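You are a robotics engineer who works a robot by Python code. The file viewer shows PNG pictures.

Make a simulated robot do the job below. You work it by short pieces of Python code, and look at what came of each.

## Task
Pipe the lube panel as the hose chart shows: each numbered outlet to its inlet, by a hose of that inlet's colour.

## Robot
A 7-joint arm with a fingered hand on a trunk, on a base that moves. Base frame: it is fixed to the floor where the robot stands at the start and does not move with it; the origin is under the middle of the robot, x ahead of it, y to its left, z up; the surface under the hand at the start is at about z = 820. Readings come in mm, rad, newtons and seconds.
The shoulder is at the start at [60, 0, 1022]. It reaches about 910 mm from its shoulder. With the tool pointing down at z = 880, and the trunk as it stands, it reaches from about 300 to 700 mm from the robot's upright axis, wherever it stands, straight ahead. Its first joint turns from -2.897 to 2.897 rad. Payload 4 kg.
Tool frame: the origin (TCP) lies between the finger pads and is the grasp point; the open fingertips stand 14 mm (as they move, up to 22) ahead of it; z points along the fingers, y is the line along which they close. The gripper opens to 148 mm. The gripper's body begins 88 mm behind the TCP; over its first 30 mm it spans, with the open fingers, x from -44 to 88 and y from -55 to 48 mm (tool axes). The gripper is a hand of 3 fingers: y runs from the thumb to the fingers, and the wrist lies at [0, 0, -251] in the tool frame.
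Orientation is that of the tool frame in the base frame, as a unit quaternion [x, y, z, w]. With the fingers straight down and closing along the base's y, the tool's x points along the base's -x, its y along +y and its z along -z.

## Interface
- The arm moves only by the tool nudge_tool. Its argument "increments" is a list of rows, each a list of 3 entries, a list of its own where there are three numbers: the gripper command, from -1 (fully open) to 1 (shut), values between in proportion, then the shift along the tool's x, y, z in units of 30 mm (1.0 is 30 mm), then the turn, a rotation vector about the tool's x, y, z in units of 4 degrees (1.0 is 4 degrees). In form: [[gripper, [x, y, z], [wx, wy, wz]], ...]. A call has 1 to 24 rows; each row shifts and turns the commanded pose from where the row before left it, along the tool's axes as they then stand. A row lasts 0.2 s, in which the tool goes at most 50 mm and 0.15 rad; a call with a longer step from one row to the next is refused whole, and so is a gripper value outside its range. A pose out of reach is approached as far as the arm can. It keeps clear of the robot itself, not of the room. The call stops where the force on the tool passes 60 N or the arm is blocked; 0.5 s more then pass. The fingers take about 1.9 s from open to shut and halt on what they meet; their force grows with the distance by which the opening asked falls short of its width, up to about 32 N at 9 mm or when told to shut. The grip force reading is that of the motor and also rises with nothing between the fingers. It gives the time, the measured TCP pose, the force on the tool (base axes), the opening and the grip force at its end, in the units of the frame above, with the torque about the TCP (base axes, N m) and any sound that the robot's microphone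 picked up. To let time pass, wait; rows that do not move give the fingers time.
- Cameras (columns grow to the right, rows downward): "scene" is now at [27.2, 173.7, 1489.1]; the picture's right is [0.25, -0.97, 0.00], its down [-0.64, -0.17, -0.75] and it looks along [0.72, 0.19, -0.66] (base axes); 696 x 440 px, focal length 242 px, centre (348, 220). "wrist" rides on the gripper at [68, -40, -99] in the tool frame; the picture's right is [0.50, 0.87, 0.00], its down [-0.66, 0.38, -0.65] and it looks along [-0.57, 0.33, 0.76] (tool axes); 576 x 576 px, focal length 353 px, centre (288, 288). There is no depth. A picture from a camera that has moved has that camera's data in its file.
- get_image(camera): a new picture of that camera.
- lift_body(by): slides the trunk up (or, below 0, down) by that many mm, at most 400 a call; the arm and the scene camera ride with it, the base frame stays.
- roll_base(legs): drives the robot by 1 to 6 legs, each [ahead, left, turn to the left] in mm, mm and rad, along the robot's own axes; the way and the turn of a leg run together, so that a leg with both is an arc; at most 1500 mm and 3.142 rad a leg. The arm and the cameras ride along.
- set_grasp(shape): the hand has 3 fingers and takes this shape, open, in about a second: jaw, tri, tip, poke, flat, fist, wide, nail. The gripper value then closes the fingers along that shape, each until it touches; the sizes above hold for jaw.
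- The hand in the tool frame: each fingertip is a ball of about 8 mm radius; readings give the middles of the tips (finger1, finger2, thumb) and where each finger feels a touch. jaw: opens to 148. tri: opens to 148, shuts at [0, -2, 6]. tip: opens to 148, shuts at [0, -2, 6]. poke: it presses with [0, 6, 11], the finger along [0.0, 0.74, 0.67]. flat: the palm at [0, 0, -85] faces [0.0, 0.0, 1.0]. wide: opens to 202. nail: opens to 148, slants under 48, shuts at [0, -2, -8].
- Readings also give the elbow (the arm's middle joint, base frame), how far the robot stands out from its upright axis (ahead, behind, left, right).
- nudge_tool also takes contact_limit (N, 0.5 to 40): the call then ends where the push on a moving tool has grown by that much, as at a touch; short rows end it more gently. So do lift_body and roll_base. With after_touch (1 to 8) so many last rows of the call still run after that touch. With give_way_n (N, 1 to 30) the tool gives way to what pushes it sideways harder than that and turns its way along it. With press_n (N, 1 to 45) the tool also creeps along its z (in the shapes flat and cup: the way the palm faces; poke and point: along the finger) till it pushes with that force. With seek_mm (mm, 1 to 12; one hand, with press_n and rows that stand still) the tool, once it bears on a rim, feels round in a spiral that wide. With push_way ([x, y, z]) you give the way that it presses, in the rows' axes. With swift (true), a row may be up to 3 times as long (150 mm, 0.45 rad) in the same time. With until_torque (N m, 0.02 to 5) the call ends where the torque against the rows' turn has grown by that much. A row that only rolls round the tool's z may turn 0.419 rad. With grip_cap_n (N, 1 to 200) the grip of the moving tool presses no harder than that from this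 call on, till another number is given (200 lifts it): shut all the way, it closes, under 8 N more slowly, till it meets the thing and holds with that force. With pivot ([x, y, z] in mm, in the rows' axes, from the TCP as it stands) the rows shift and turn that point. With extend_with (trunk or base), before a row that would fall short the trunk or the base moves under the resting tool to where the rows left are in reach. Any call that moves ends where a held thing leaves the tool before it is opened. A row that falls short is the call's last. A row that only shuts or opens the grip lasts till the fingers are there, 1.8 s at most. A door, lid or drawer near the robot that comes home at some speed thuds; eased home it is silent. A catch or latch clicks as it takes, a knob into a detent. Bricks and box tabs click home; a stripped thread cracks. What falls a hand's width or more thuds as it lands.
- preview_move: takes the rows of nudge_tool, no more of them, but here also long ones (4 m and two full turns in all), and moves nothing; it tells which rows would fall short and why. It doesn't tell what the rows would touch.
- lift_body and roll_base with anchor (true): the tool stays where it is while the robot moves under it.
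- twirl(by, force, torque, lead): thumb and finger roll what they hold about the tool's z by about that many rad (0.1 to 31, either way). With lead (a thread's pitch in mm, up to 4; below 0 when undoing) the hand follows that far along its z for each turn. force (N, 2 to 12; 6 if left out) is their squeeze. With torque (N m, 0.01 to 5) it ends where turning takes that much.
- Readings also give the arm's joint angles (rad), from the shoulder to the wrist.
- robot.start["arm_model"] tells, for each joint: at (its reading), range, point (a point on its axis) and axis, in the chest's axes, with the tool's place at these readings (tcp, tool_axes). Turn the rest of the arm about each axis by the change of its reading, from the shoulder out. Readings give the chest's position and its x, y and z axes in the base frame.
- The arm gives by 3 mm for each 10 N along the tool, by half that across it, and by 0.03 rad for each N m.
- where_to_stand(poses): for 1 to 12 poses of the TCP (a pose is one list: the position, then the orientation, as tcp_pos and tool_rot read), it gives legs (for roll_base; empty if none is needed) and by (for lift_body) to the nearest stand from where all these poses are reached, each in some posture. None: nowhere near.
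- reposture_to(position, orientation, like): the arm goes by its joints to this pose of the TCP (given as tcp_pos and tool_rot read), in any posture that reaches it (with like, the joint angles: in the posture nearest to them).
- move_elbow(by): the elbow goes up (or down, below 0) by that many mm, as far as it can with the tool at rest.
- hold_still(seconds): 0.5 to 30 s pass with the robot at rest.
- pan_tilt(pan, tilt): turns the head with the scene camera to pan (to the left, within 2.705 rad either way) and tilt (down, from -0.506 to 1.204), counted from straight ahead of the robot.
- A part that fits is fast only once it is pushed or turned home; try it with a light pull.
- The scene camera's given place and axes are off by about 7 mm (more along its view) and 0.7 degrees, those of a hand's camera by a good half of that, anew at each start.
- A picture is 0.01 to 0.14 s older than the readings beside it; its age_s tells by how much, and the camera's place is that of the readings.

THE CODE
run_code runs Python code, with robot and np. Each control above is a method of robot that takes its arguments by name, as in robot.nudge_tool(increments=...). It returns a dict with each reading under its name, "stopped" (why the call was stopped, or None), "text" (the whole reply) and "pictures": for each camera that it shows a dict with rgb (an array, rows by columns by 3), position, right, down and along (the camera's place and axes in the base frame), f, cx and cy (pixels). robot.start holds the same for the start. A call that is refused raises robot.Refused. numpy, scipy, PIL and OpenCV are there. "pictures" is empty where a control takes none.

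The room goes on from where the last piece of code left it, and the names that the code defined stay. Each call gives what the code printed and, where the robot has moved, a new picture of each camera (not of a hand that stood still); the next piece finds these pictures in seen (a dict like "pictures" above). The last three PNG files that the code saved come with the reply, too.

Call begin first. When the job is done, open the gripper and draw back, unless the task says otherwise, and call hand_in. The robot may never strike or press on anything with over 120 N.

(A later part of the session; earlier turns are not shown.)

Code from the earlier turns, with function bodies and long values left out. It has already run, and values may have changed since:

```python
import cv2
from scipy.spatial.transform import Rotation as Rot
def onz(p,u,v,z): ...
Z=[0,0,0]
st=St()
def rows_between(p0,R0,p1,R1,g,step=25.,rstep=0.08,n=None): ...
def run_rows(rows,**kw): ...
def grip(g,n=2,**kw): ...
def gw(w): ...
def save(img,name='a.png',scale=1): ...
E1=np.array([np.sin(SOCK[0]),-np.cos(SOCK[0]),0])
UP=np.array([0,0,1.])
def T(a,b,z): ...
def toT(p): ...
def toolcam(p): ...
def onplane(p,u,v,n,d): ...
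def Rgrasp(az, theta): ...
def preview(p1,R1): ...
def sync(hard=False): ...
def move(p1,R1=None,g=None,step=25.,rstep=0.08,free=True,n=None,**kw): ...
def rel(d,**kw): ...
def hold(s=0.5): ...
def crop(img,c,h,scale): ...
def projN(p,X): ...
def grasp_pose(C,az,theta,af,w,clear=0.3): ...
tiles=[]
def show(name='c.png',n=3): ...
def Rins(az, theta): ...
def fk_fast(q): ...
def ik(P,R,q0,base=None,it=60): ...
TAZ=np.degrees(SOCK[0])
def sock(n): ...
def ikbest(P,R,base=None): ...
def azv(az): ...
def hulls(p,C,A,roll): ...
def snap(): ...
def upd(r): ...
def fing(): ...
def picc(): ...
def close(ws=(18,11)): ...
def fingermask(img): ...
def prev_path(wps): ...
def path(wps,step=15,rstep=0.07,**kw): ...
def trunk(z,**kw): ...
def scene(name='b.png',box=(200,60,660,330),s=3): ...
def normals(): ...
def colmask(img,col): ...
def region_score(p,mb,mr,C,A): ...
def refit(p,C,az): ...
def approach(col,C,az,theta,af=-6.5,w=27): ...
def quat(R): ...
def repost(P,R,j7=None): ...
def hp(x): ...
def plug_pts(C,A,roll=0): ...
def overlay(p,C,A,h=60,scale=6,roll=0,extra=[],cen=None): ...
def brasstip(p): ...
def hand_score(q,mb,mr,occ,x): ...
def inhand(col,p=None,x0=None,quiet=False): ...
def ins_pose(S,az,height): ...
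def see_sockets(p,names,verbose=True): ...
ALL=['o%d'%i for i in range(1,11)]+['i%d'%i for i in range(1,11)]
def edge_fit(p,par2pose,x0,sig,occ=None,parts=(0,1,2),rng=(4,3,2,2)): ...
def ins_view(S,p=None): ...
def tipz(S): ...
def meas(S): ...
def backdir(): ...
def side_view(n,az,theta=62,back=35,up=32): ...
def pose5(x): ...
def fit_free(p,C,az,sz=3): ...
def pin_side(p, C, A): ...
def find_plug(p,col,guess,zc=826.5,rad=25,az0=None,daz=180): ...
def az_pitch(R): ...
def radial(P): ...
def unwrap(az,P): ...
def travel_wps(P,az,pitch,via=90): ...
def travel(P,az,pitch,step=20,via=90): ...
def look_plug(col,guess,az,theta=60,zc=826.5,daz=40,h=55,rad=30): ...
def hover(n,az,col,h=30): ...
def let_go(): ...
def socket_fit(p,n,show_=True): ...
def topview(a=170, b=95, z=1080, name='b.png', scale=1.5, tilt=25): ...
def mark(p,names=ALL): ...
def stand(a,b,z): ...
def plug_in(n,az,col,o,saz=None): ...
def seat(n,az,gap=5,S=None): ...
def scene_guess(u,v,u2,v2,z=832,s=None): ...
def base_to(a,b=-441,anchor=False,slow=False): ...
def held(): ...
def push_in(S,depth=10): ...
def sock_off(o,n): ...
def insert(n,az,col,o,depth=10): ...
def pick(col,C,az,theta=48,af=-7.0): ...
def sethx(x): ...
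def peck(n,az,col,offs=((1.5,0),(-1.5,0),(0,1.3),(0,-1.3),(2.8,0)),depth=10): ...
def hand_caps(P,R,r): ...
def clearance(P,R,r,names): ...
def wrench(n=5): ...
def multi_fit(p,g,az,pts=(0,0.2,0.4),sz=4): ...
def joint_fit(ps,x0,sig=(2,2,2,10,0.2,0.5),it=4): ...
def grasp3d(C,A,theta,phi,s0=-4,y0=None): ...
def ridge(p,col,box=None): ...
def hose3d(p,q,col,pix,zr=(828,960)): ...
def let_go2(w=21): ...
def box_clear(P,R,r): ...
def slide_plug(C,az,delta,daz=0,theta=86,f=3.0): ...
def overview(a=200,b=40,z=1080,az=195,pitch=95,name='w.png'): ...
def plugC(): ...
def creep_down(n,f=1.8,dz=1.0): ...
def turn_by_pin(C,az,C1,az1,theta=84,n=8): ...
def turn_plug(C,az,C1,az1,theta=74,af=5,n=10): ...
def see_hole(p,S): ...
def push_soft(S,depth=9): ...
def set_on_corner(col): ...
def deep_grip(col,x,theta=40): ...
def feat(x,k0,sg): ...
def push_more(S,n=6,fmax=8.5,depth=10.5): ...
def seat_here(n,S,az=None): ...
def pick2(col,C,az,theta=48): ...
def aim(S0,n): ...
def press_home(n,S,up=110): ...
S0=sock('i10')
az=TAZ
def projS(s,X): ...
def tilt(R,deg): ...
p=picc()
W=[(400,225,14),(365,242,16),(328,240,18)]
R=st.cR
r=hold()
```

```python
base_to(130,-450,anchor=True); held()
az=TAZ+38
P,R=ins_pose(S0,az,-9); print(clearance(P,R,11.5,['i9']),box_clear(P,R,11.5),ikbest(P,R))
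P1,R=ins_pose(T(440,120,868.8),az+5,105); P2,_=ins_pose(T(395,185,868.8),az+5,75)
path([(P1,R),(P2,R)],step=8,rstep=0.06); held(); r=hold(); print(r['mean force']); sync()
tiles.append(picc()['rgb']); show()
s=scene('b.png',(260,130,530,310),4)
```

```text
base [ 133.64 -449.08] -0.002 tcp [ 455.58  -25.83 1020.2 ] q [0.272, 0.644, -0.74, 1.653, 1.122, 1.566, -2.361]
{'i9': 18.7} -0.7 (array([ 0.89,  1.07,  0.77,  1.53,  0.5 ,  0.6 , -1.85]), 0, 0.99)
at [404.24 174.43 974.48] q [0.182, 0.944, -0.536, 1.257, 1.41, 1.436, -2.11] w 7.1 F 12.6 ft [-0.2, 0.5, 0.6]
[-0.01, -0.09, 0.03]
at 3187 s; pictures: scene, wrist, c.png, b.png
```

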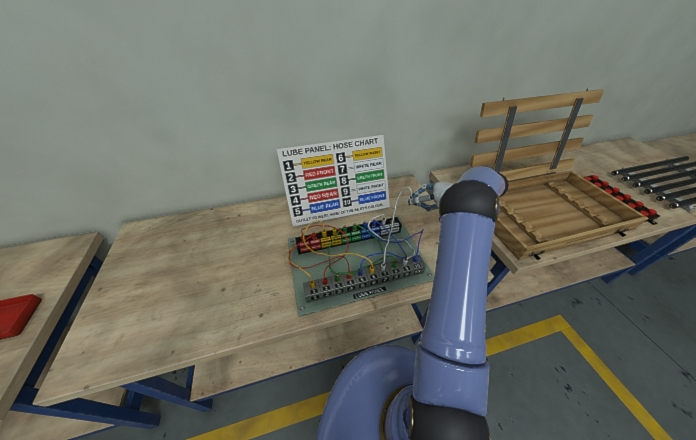

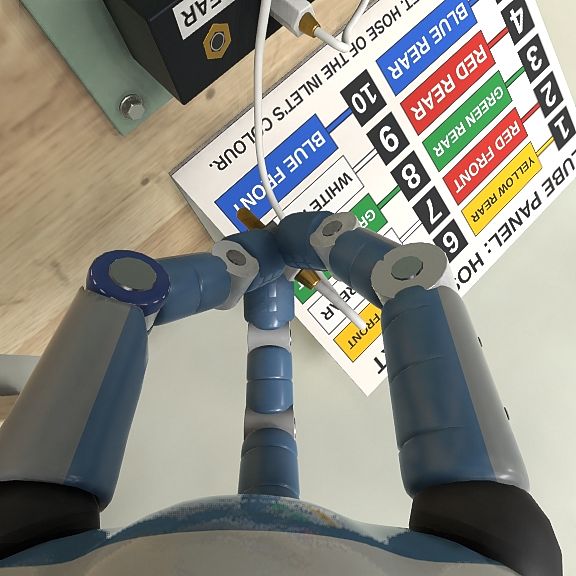

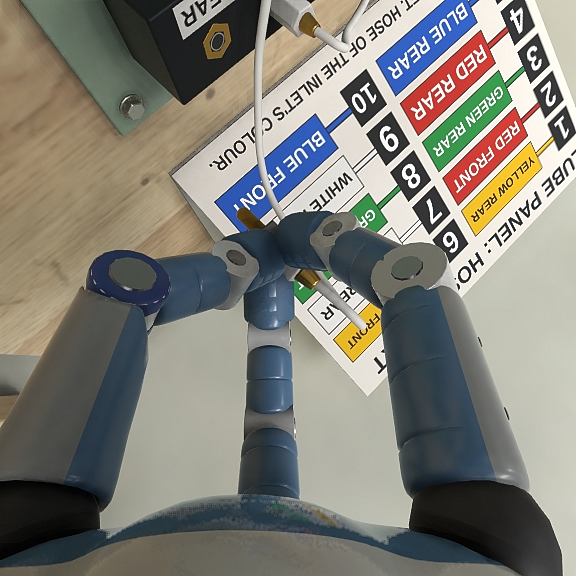

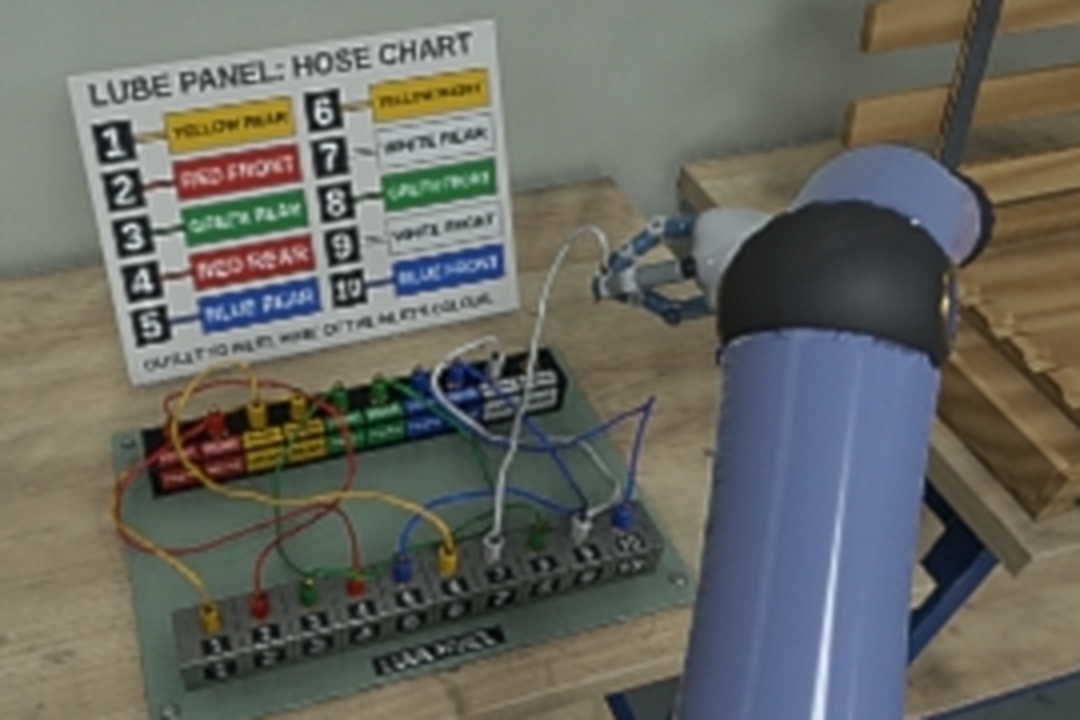

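```python
az=TAZ+40
P1,R=ins_pose(S0+E1*18,az,55); P2,_=ins_pose(S0,az,28)
path([(P1,R),(P2,R)],step=6,rstep=0.05); held(); r=hold(); print(r['mean force']); sync()
inhand('w',x0=st.hx); p=picc(); see_sockets(p,ALL); fing(); show(); save(p['rgb'],'w.png',2)
s=scene('b.png',(330,170,480,290),6)
```

```text
at [350.62 178.88 927.17] q [0.087, 0.906, -0.482, 1.494, 1.492, 1.269, -2.236] w 7.1 F 11.8 ft [-0.3, -1.3, 0.8]
[-0.08, 0.4, -0.36]
inhand [-0.27  3.6  14.38 52.37 -0.62 -0.18] tip [ -0.54 -16.2   29.64] edge 0.20 n 65 fingers s -6.1 h 7.5
sockets {'i10': [0.25, 0.0]}
  w 7.1 F 11.7 [[10.0, 3.8, 5.3], [-11.0, 3.9, 4.1], [-0.2, -3.0, 3.1]] touch [[4.3, 4.6, 9.4], [-6.1, 4.5, 9.4], None] ft [0.0, -0.2, -0.9] [744.6, -365.5, 926.9]
at 3191 s; pictures: scene, wrist, c.png, w.png, b.png
```

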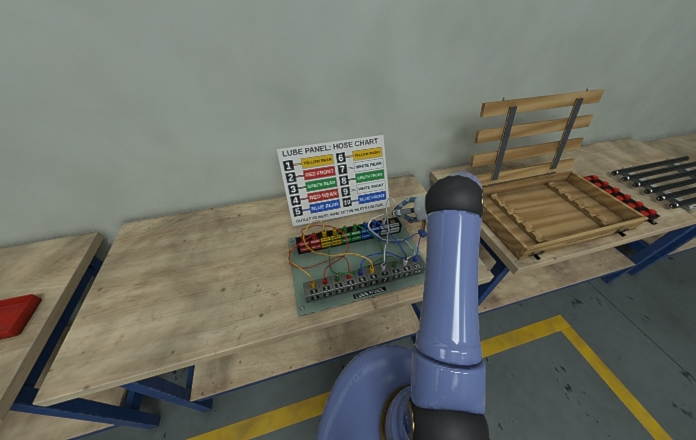

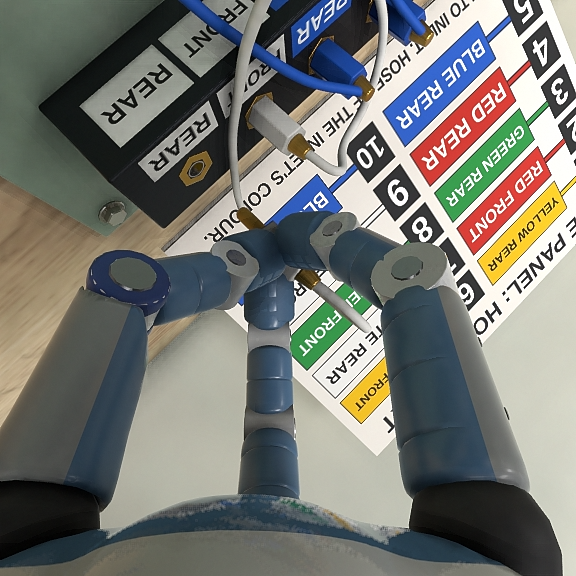

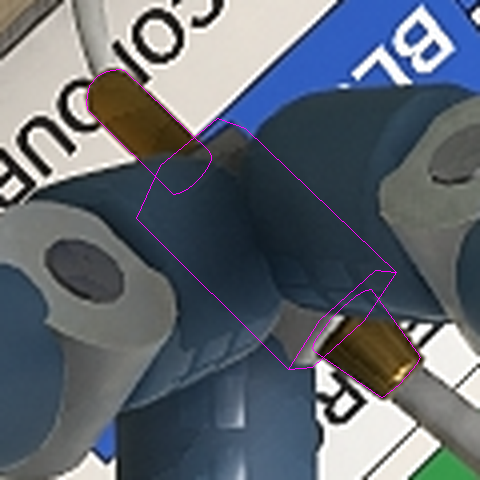

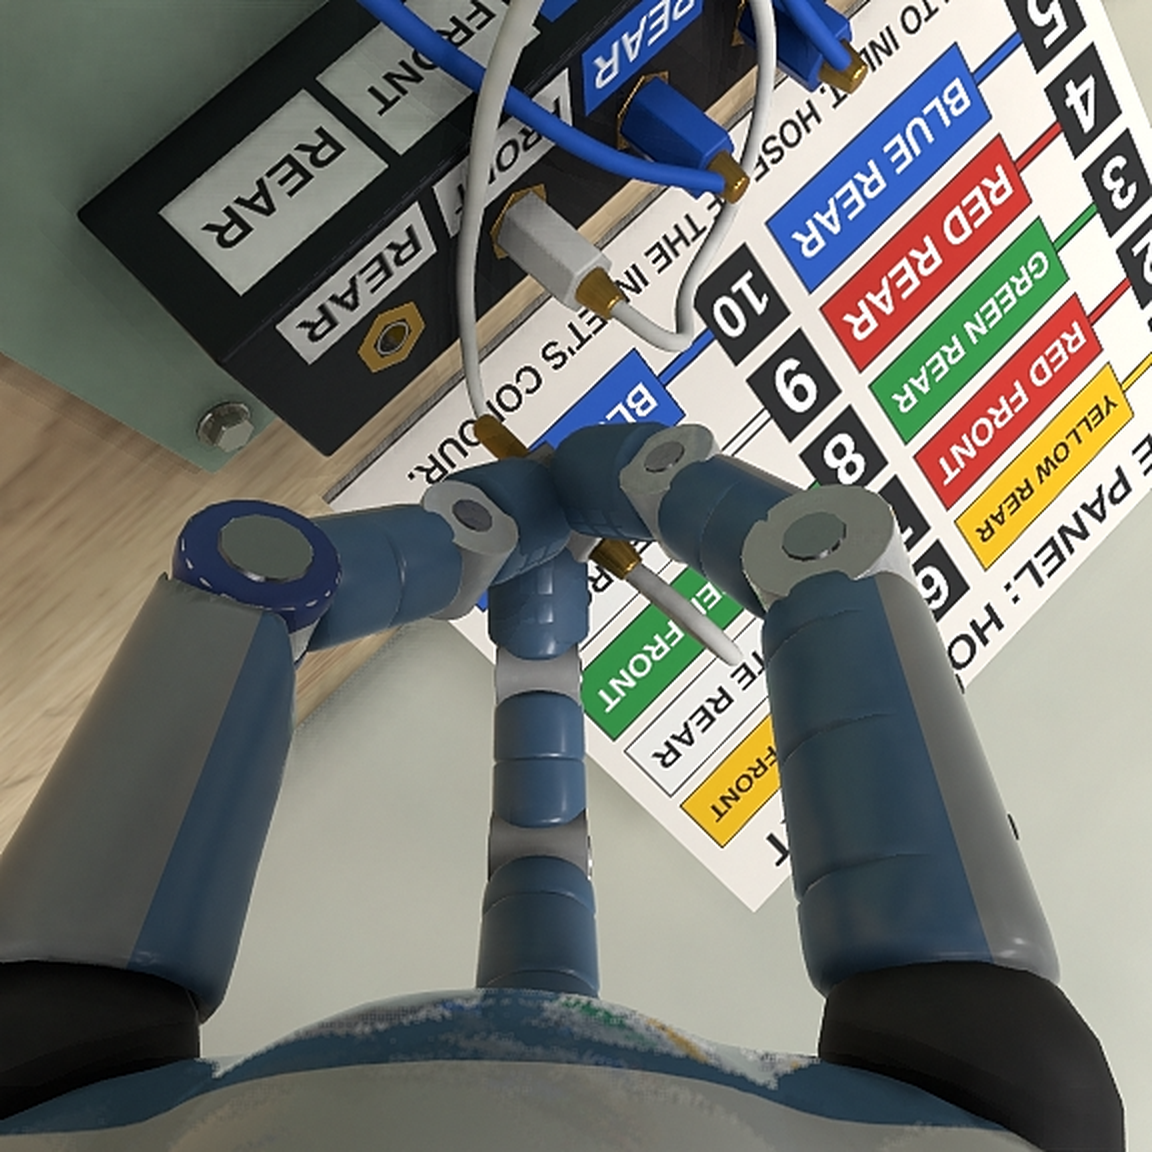

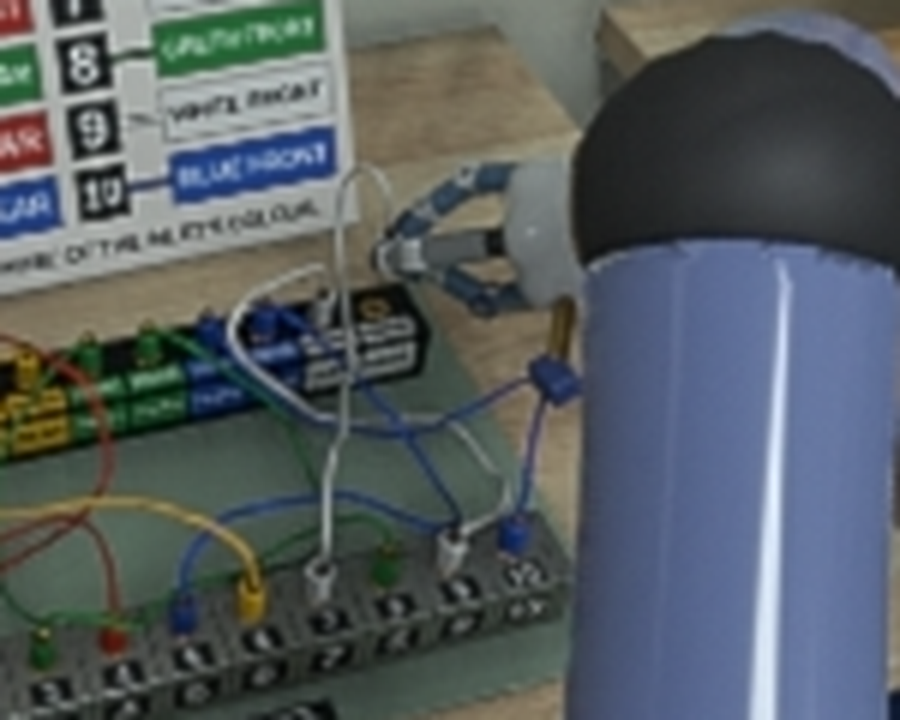

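```python
P,R=ins_pose(S0,az,8); move(P,R,step=3); r=hold(); print(r['mean force']); sync()
inhand('w',x0=st.hx); fing()
P,R=ins_pose(S0,az,7); move(P,R,step=2); hold(); sync()
S=aim(S0,'i10'); print('S-S0',toT(S)-toT(S0)); st.S=S
ins_view(S); show()
```

```text
[-0.07, 0.0, 0.33]
inhand [-0.4   3.91 14.47 53.51  0.03  0.08] tip [ -0.39 -16.19  29.34] edge 0.18 n 68 fingers s -5.8 h 7.9
  w 7.1 F 12.1 [[10.0, 3.8, 5.3], [-11.0, 3.9, 4.1], [-0.2, -3.0, 3.1]] touch [[4.8, 4.4, 8.4], [-5.9, 4.3, 9.6], None] ft [0.1, 0.6, -0.6] [746.5, -364.8, 908.1]
  hole corr 0.86  a 0.00 b -0.75  along -0.74 lateral 0.11
S-S0 [-0.01 -0.67  0.  ]
at 3195 s; pictures: scene, wrist, c.png
```

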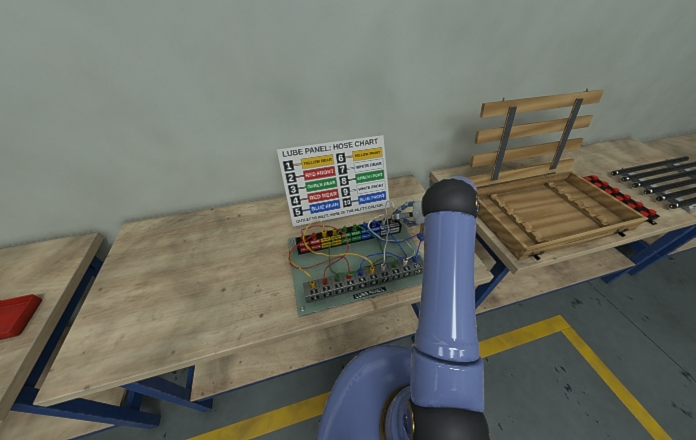

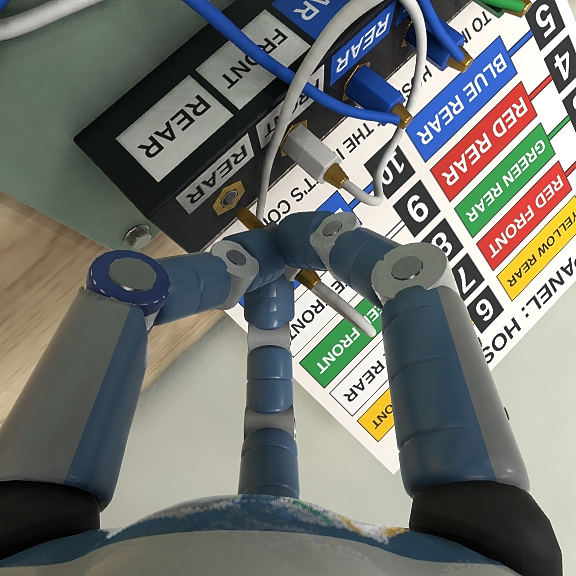

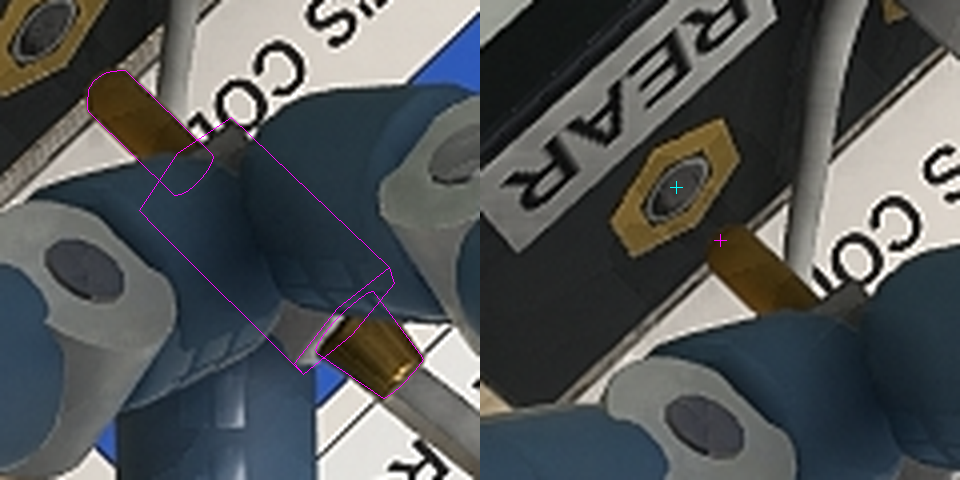

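```python
P,R=ins_pose(S,az,1.5); move(P,R,step=2); hold(); sync(); ins_view(S)
d,F=push_soft(S); ins_view(S); fing(); show()
```

```text
-0.3/-0.1;  0.8/0.5;  2.3/0.1;  3.1/1.4;  4.2/2.1;  4.9/3.6;  6.7/2.4;  7.8/2.8;  8.6/4.3;  9.7/5.0;[0.47, -0.24, 4.99]
  w 6.7 F 12.0 [[10.0, 3.8, 5.3], [-11.4, 5.0, 5.1], [0.5, -2.6, 2.2]] touch [[4.7, 5.5, 9.5], [-6.2, 6.6, 10.6], None] ft [0.5, -0.8, 6.0] [744.3, -364.8, 889.8]
at 3206 s; pictures: scene, wrist, c.png
```

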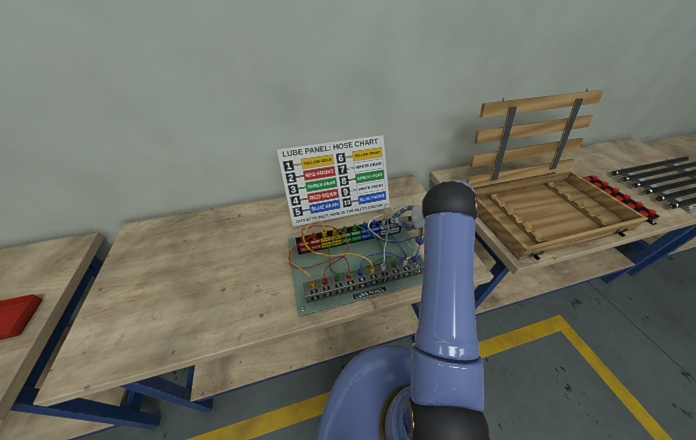

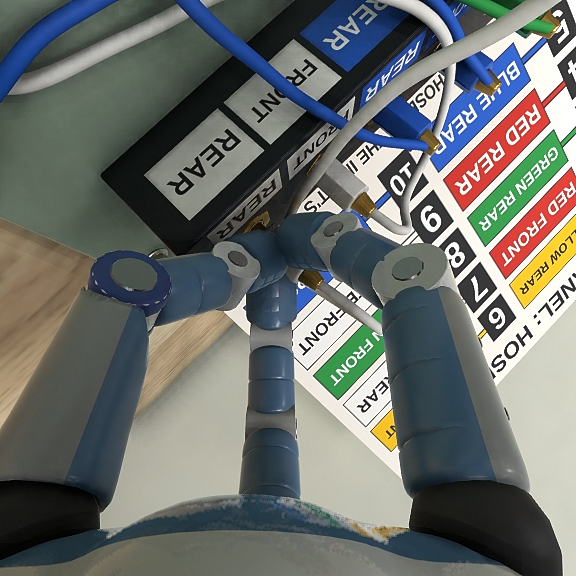

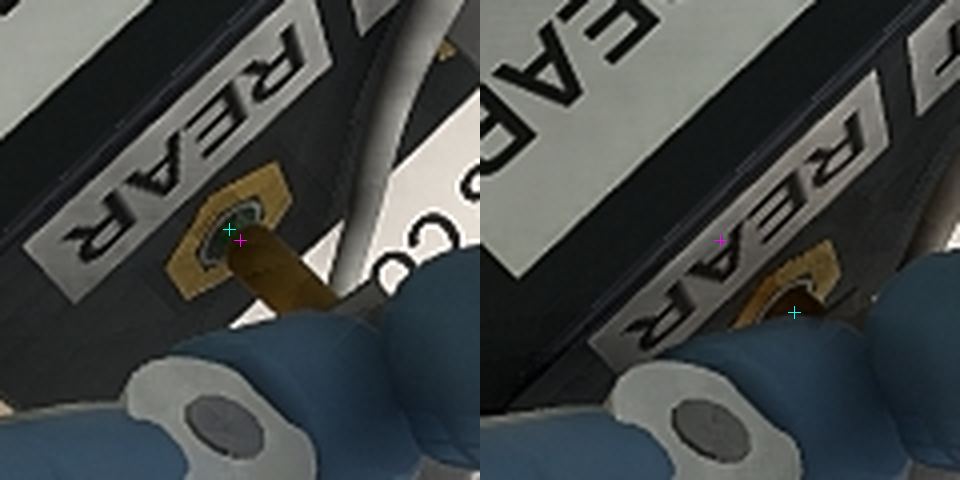

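```python
let_go(); hold(); sync(); tiles.append(picc()['rgb'])
a2=TAZ+25; R0=Rins(a2,0); bk=azv(a2)
print(clearance(S+UP*44,R0,20,['i9']),clearance(S+UP*32,R0,12,['i9']))
path([(S+UP*60-bk*42,Rins(a2+8,22)),(S+UP*46-bk*38,R0)],step=6,rstep=0.06); grip(gw(24),n=1); hold(); sync()
r=move(S+UP*44,R0,step=3,contact_limit=3); print(r['stopped'],toT(st.cp)); r=hold(); print(r['mean force']); sync()
tiles.append(picc()['rgb']); show(n=2)
```

```text
{'i9': 6.3} {'i9': 5.6}
at [357.96 154.96 915.11] q [-0.36, 1.042, -0.929, 1.166, 0.805, 1.283, -1.23] w 26.5 F 0.1 ft [-1.1, -1.5, -1.7]
None [341.91 189.28 912.91]
[-1.53, -1.14, -0.4]
at 3219 s; pictures: scene, wrist, c.png
```

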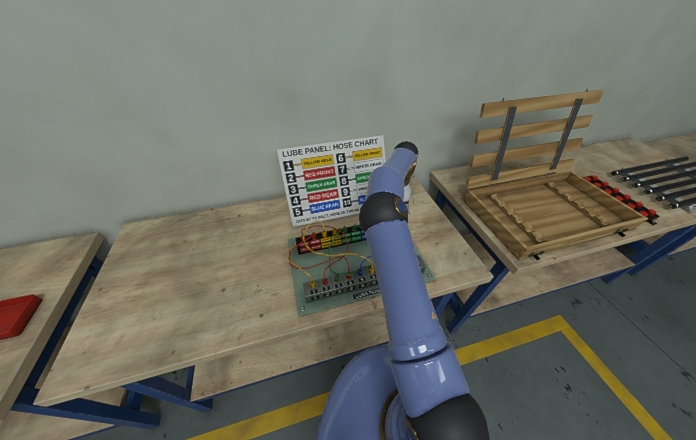

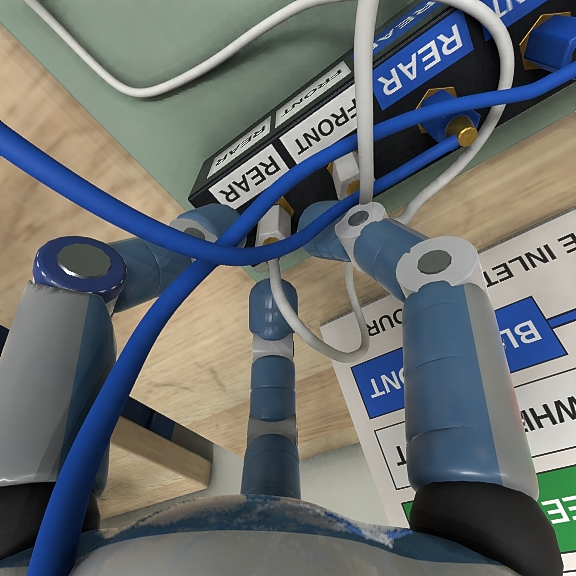

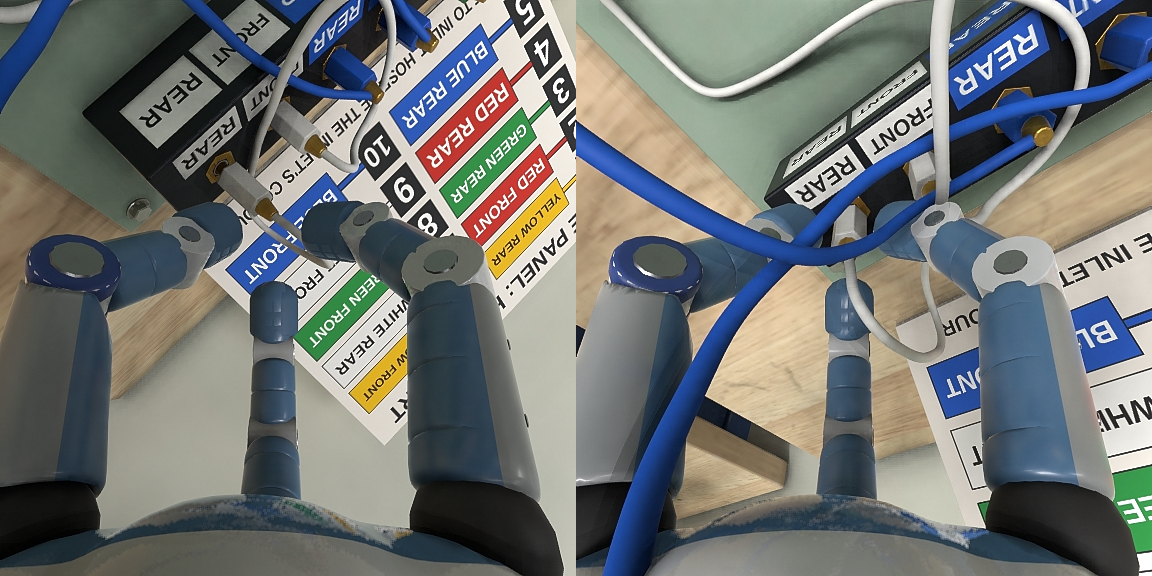

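```python
snap(); grip(gw(5),n=3,grip_cap_n=30); log=[]
for k in range(18):
    r=run_rows(rows_between(st.cp,st.cR,st.cp-UP*1.75,st.cR,st.g,n=1)+[[st.g,Z,Z]]*2); st.cp=st.cp-UP*1.75
    F=r.get('mean force') or r['ft_force']; log.append('%.1f/%.0f%s'%(r['tcp_pos'][2]-S[2],F[2],'*' if 'heard' in r['text'] else ''))
    if r['stopped'] or F[2]>21 or np.hypot(F[0],F[1])>9: break
print('  seat i10',' '.join(log),F,'w',r['grip_width'])
if r['stopped']: sync(True)
move(S+UP*36,step=3,free=False); grip(gw(24)); move(S+UP*42,step=3); r=hold(); print(r['mean force'],r['moment']); sync(); snap(); show()
p=picc(); save(p['rgb'],'w.png',2); print('cam',toT(p['position']))
s=scene('b.png',(320,140,500,300),5)
```

```text
>> heard: snap
  seat i10 43.6/2 42.5/5 40.4/7 39.6/8 39.4/10 35.7/9 34.1/9* 34.5/11 34.5/13 34.3/17 34.1/20 34.0/24 [-0.19, 0.52, 23.81] w 7.0
[-0.28, -1.34, -0.31] [0.08, -0.13, 0.08]
cam [ 292.42  127.   1013.  ]
at 3237 s; pictures: scene, wrist, c.png, w.png, b.png
```

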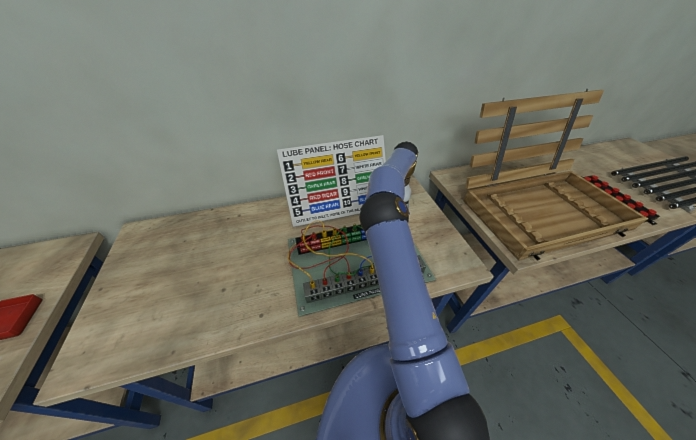

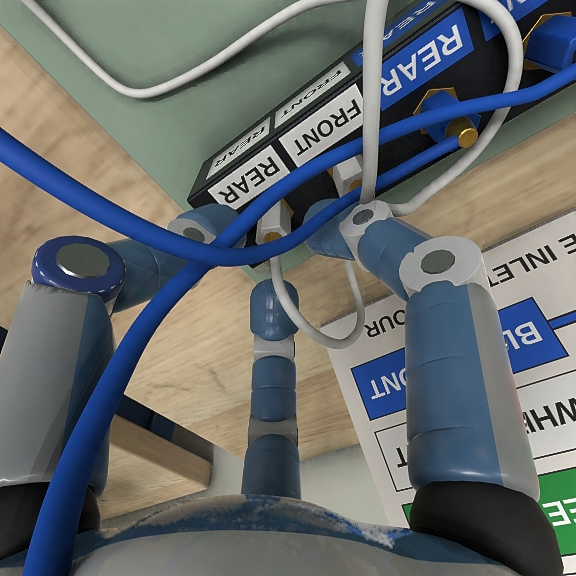

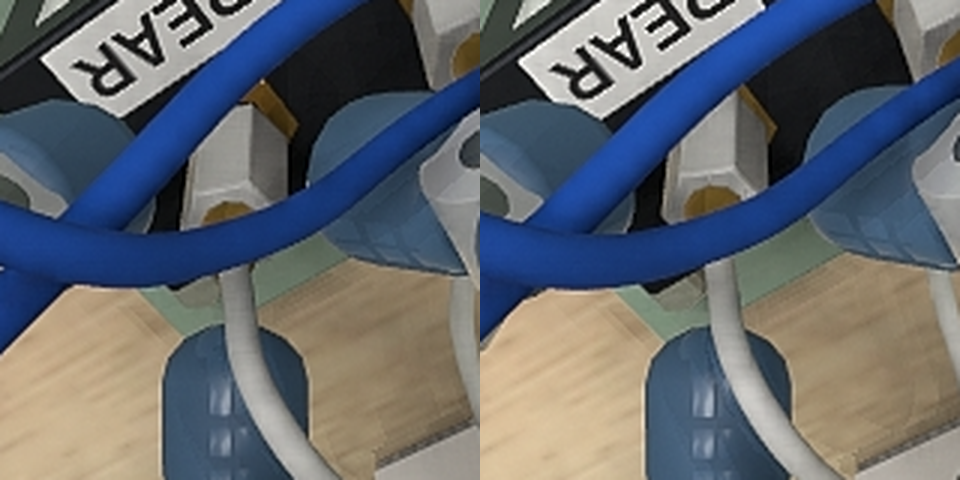

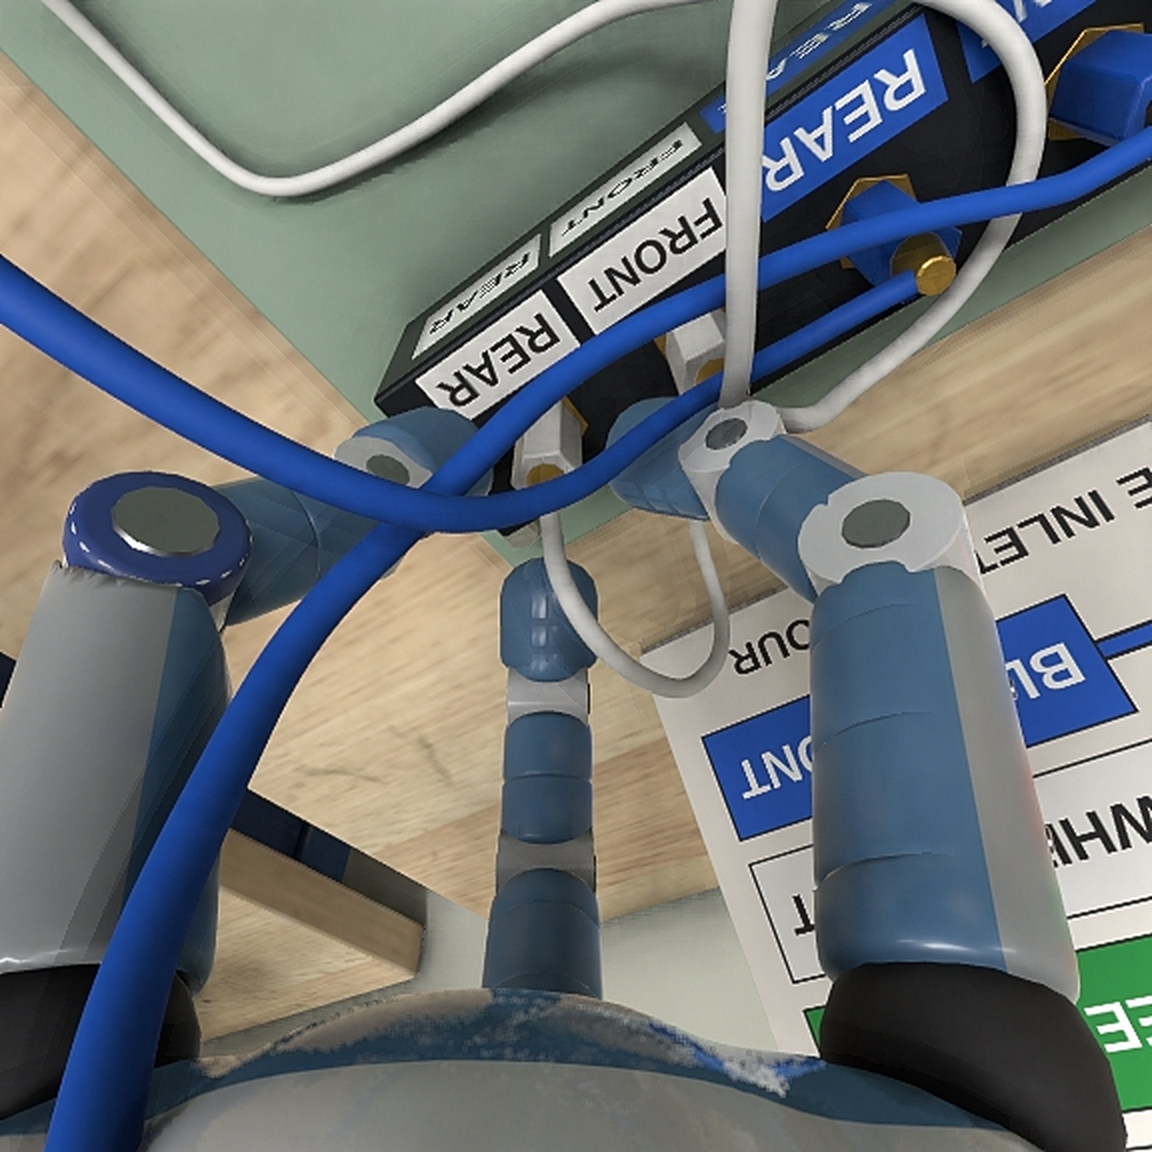

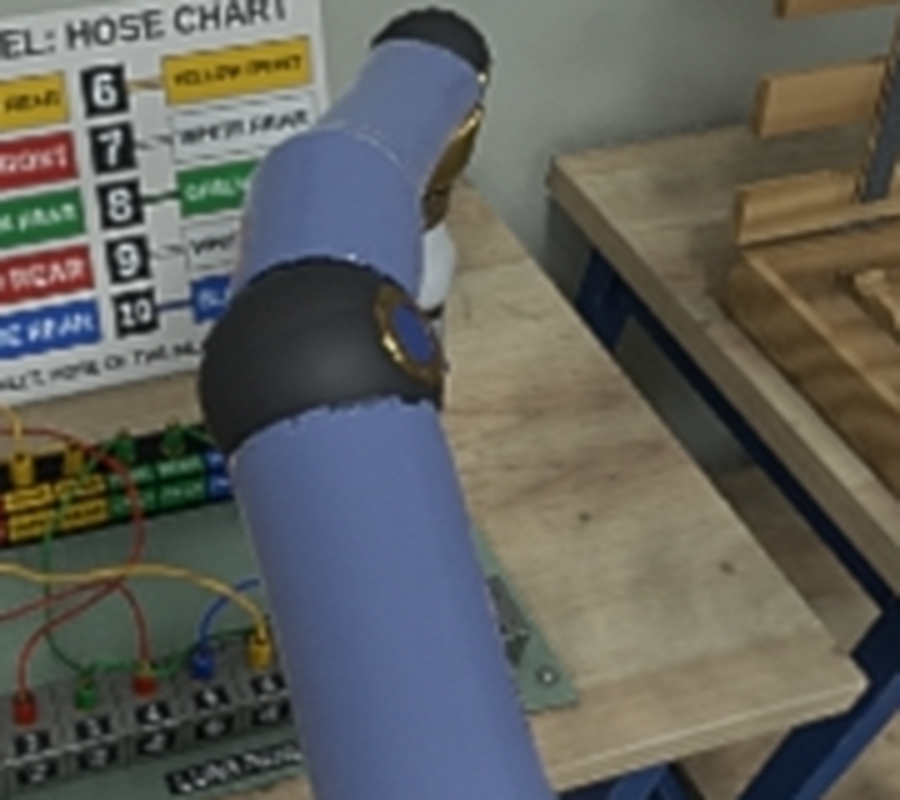

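```python
r=move(S+UP*46-bk*38,R0,step=3,contact_limit=3); print(r['stopped'],toT(st.cp)); r=hold(); print(r['mean force'],r['moment'],r['elbow']); sync()
upd(robot.move_elbow(by=80)); r=hold(); sync(True); print(r['mean force'],r['elbow'],r['joint angles'],toT(st.cp))
p=picc(); save(p['rgb'],'w.png',2)
s=scene('b.png',(340,150,480,290),7)
```

```text
None [357.96 154.9  915.13]
[0.2, -0.45, -0.74] [-0.01, 0.0, 0.02] [433.3, -241.1, 1227.1]
[0.22, -0.26, 0.14] [424.3, -300.0, 1260.4] [-0.133, 0.904, -0.428, 1.145, 0.36, 1.168, -1.0] [359.09 154.04 915.5 ]
at 3243 s; pictures: scene, wrist, w.png, b.png
```

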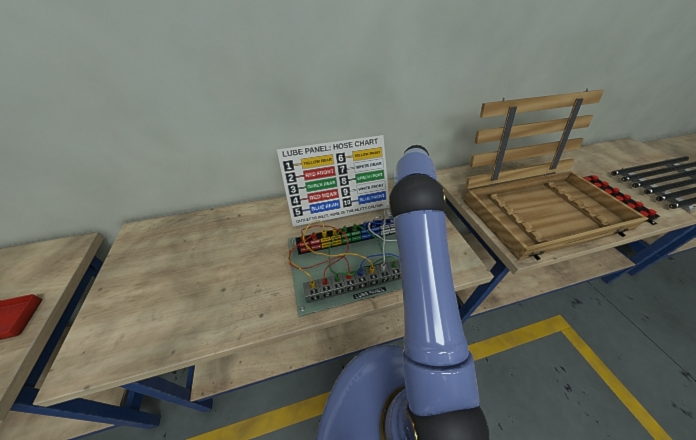

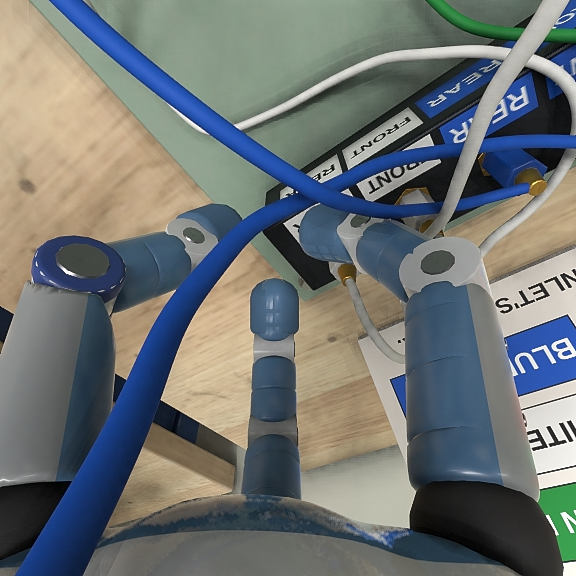

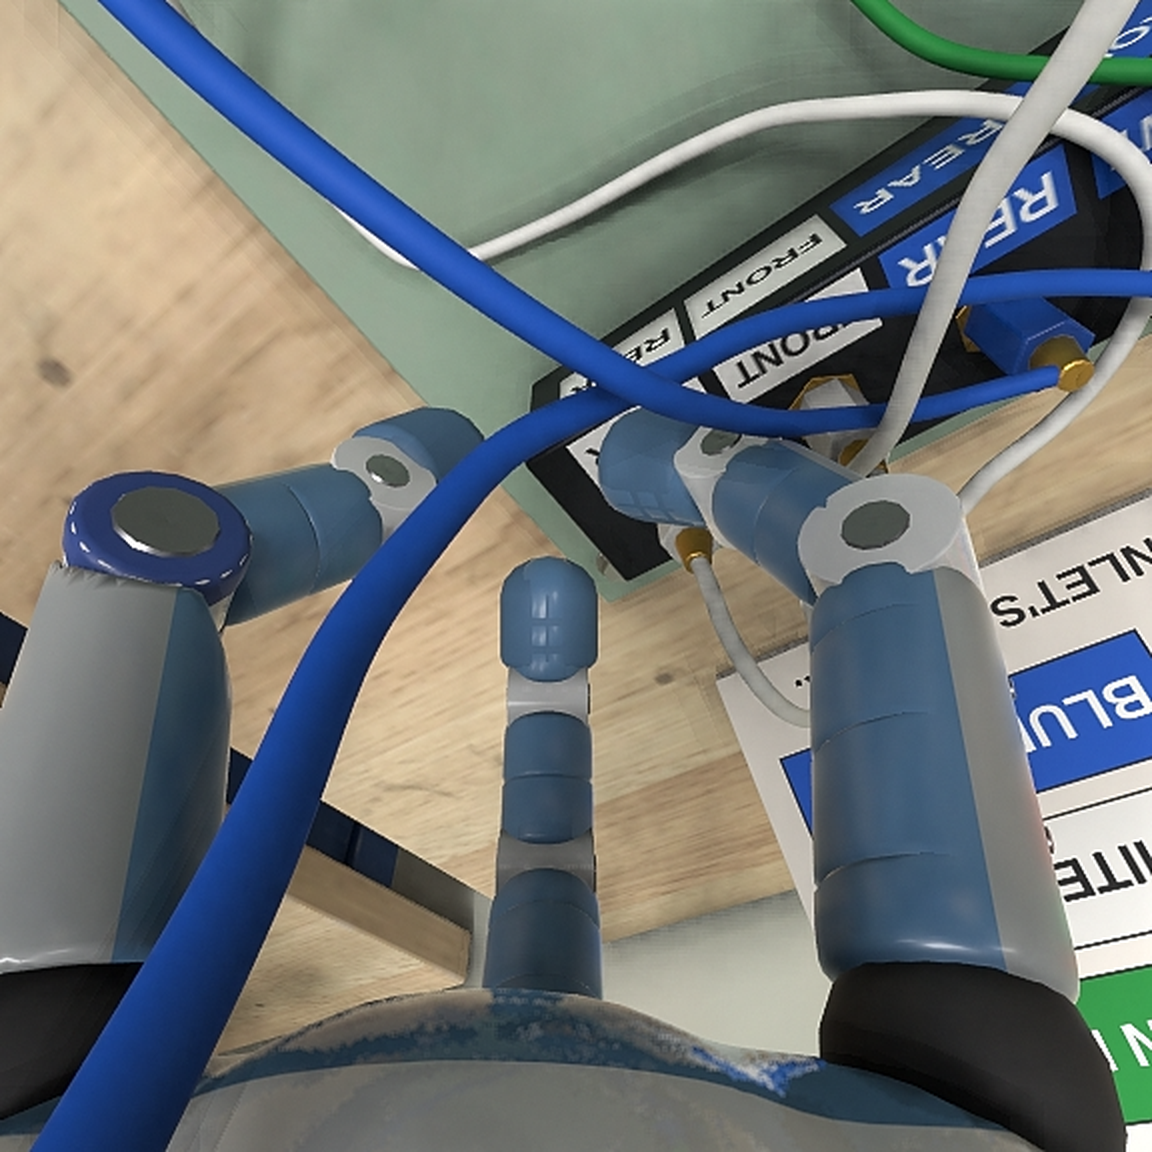

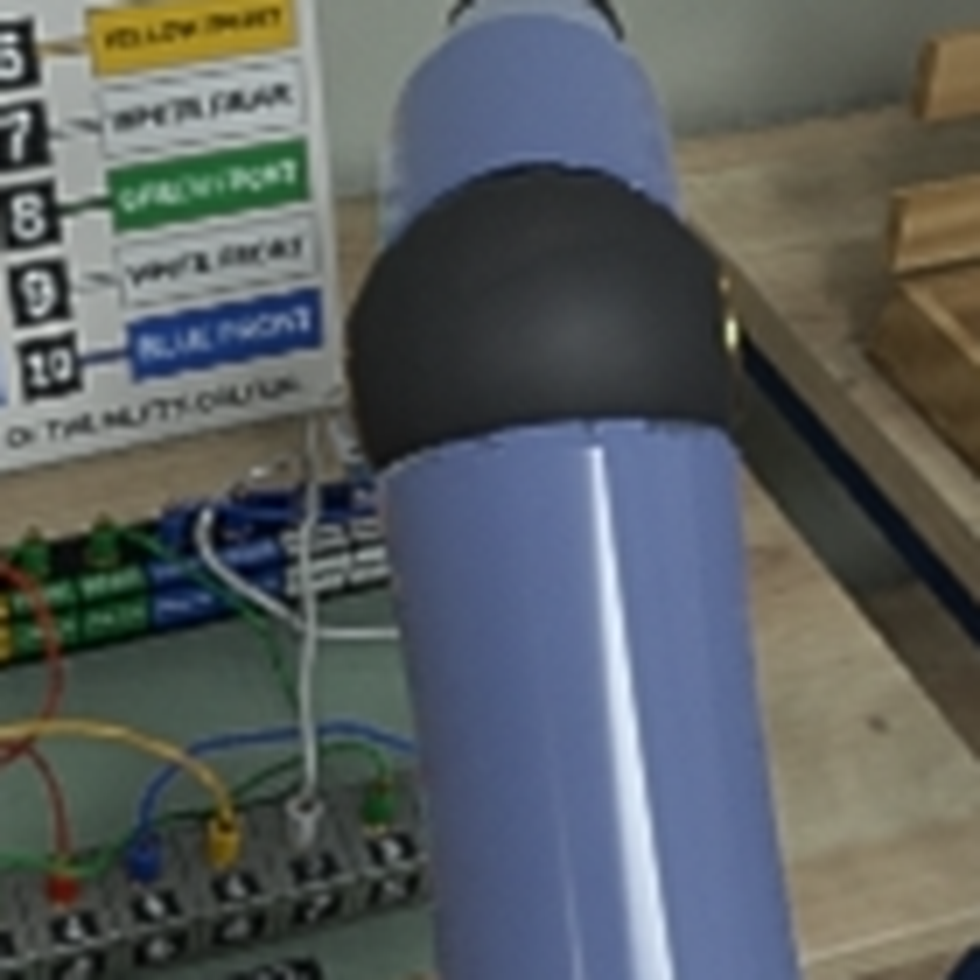

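```python
def nullstep(q0,dj3):
    q=np.array(q0,float); P,R,_,_=fk_fast(q); q[2]+=dj3; idx=[0,1,3,4,5,6]
    for k in range(40):
        p,Rq,pts,axs=fk_fast(q); e=np.r_[(P-p)/300,cv2.Rodrigues(R@Rq.T)[0].ravel()]
        J=np.vstack([np.cross(axs,p-pts).T/300,axs.T])[:,idx]; q[idx]+=np.linalg.solve(J.T@J+1e-4*np.eye(6),J.T@e)
    dev=max(np.linalg.norm(fk_fast(np.array(q0)+(q-q0)*t)[0]-P) for t in np.linspace(0,1,9)); return q,dev
P0,R0=st.cp.copy(),st.cR.copy()
for k in range(4):
    q,dev=nullstep(st.r['joint angles'],0.3); print(np.round(q,2),'dev %.1f'%dev); assert dev<8
    upd(robot.reposture_to(position=[float(x) for x in P0],orientation=[float(x) for x in Rot.from_matrix(R0).as_quat()],like=[float(x) for x in q]))
    r=hold(); sync(True); print('  ',r['joint angles'],toT(st.cp),r['mean force'],r['elbow'])
    if np.linalg.norm(r['mean force'])>2.5: break
s=scene('b.png',(360,160,470,280),9)
```

```text
[ 0.02  0.87 -0.13  1.14  0.11  1.14 -0.86] dev 3.3
   [0.024, 0.866, -0.133, 1.147, 0.108, 1.138, -0.866] [360.11 153.97 915.4 ] [-0.16, -0.11, -0.28] [421.2, -334.4, 1270.2]
[ 0.19  0.87  0.17  1.15 -0.14  1.14 -0.73] dev 3.2
   [0.18, 0.866, 0.159, 1.148, -0.136, 1.138, -0.73] [360.26 154.13 915.5 ] [-0.2, -0.39, -0.23] [416.3, -368.3, 1269.6]
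[ 0.34  0.9   0.46  1.15 -0.39  1.17 -0.59] dev 3.4
   [0.326, 0.902, 0.438, 1.148, -0.375, 1.166, -0.6] [359.03 154.58 915.3 ] [-0.08, -0.35, -0.3] [414.7, -399.5, 1263.0]
[ 0.47  0.98  0.74  1.15 -0.64  1.23 -0.47] dev 3.7
   [0.447, 0.962, 0.689, 1.155, -0.595, 1.215, -0.487] [359.31 154.09 916.1 ] [-0.19, -0.21, -0.35] [411.8, -430.2, 1250.7]
at 3249 s; pictures: scene, wrist, b.png
```

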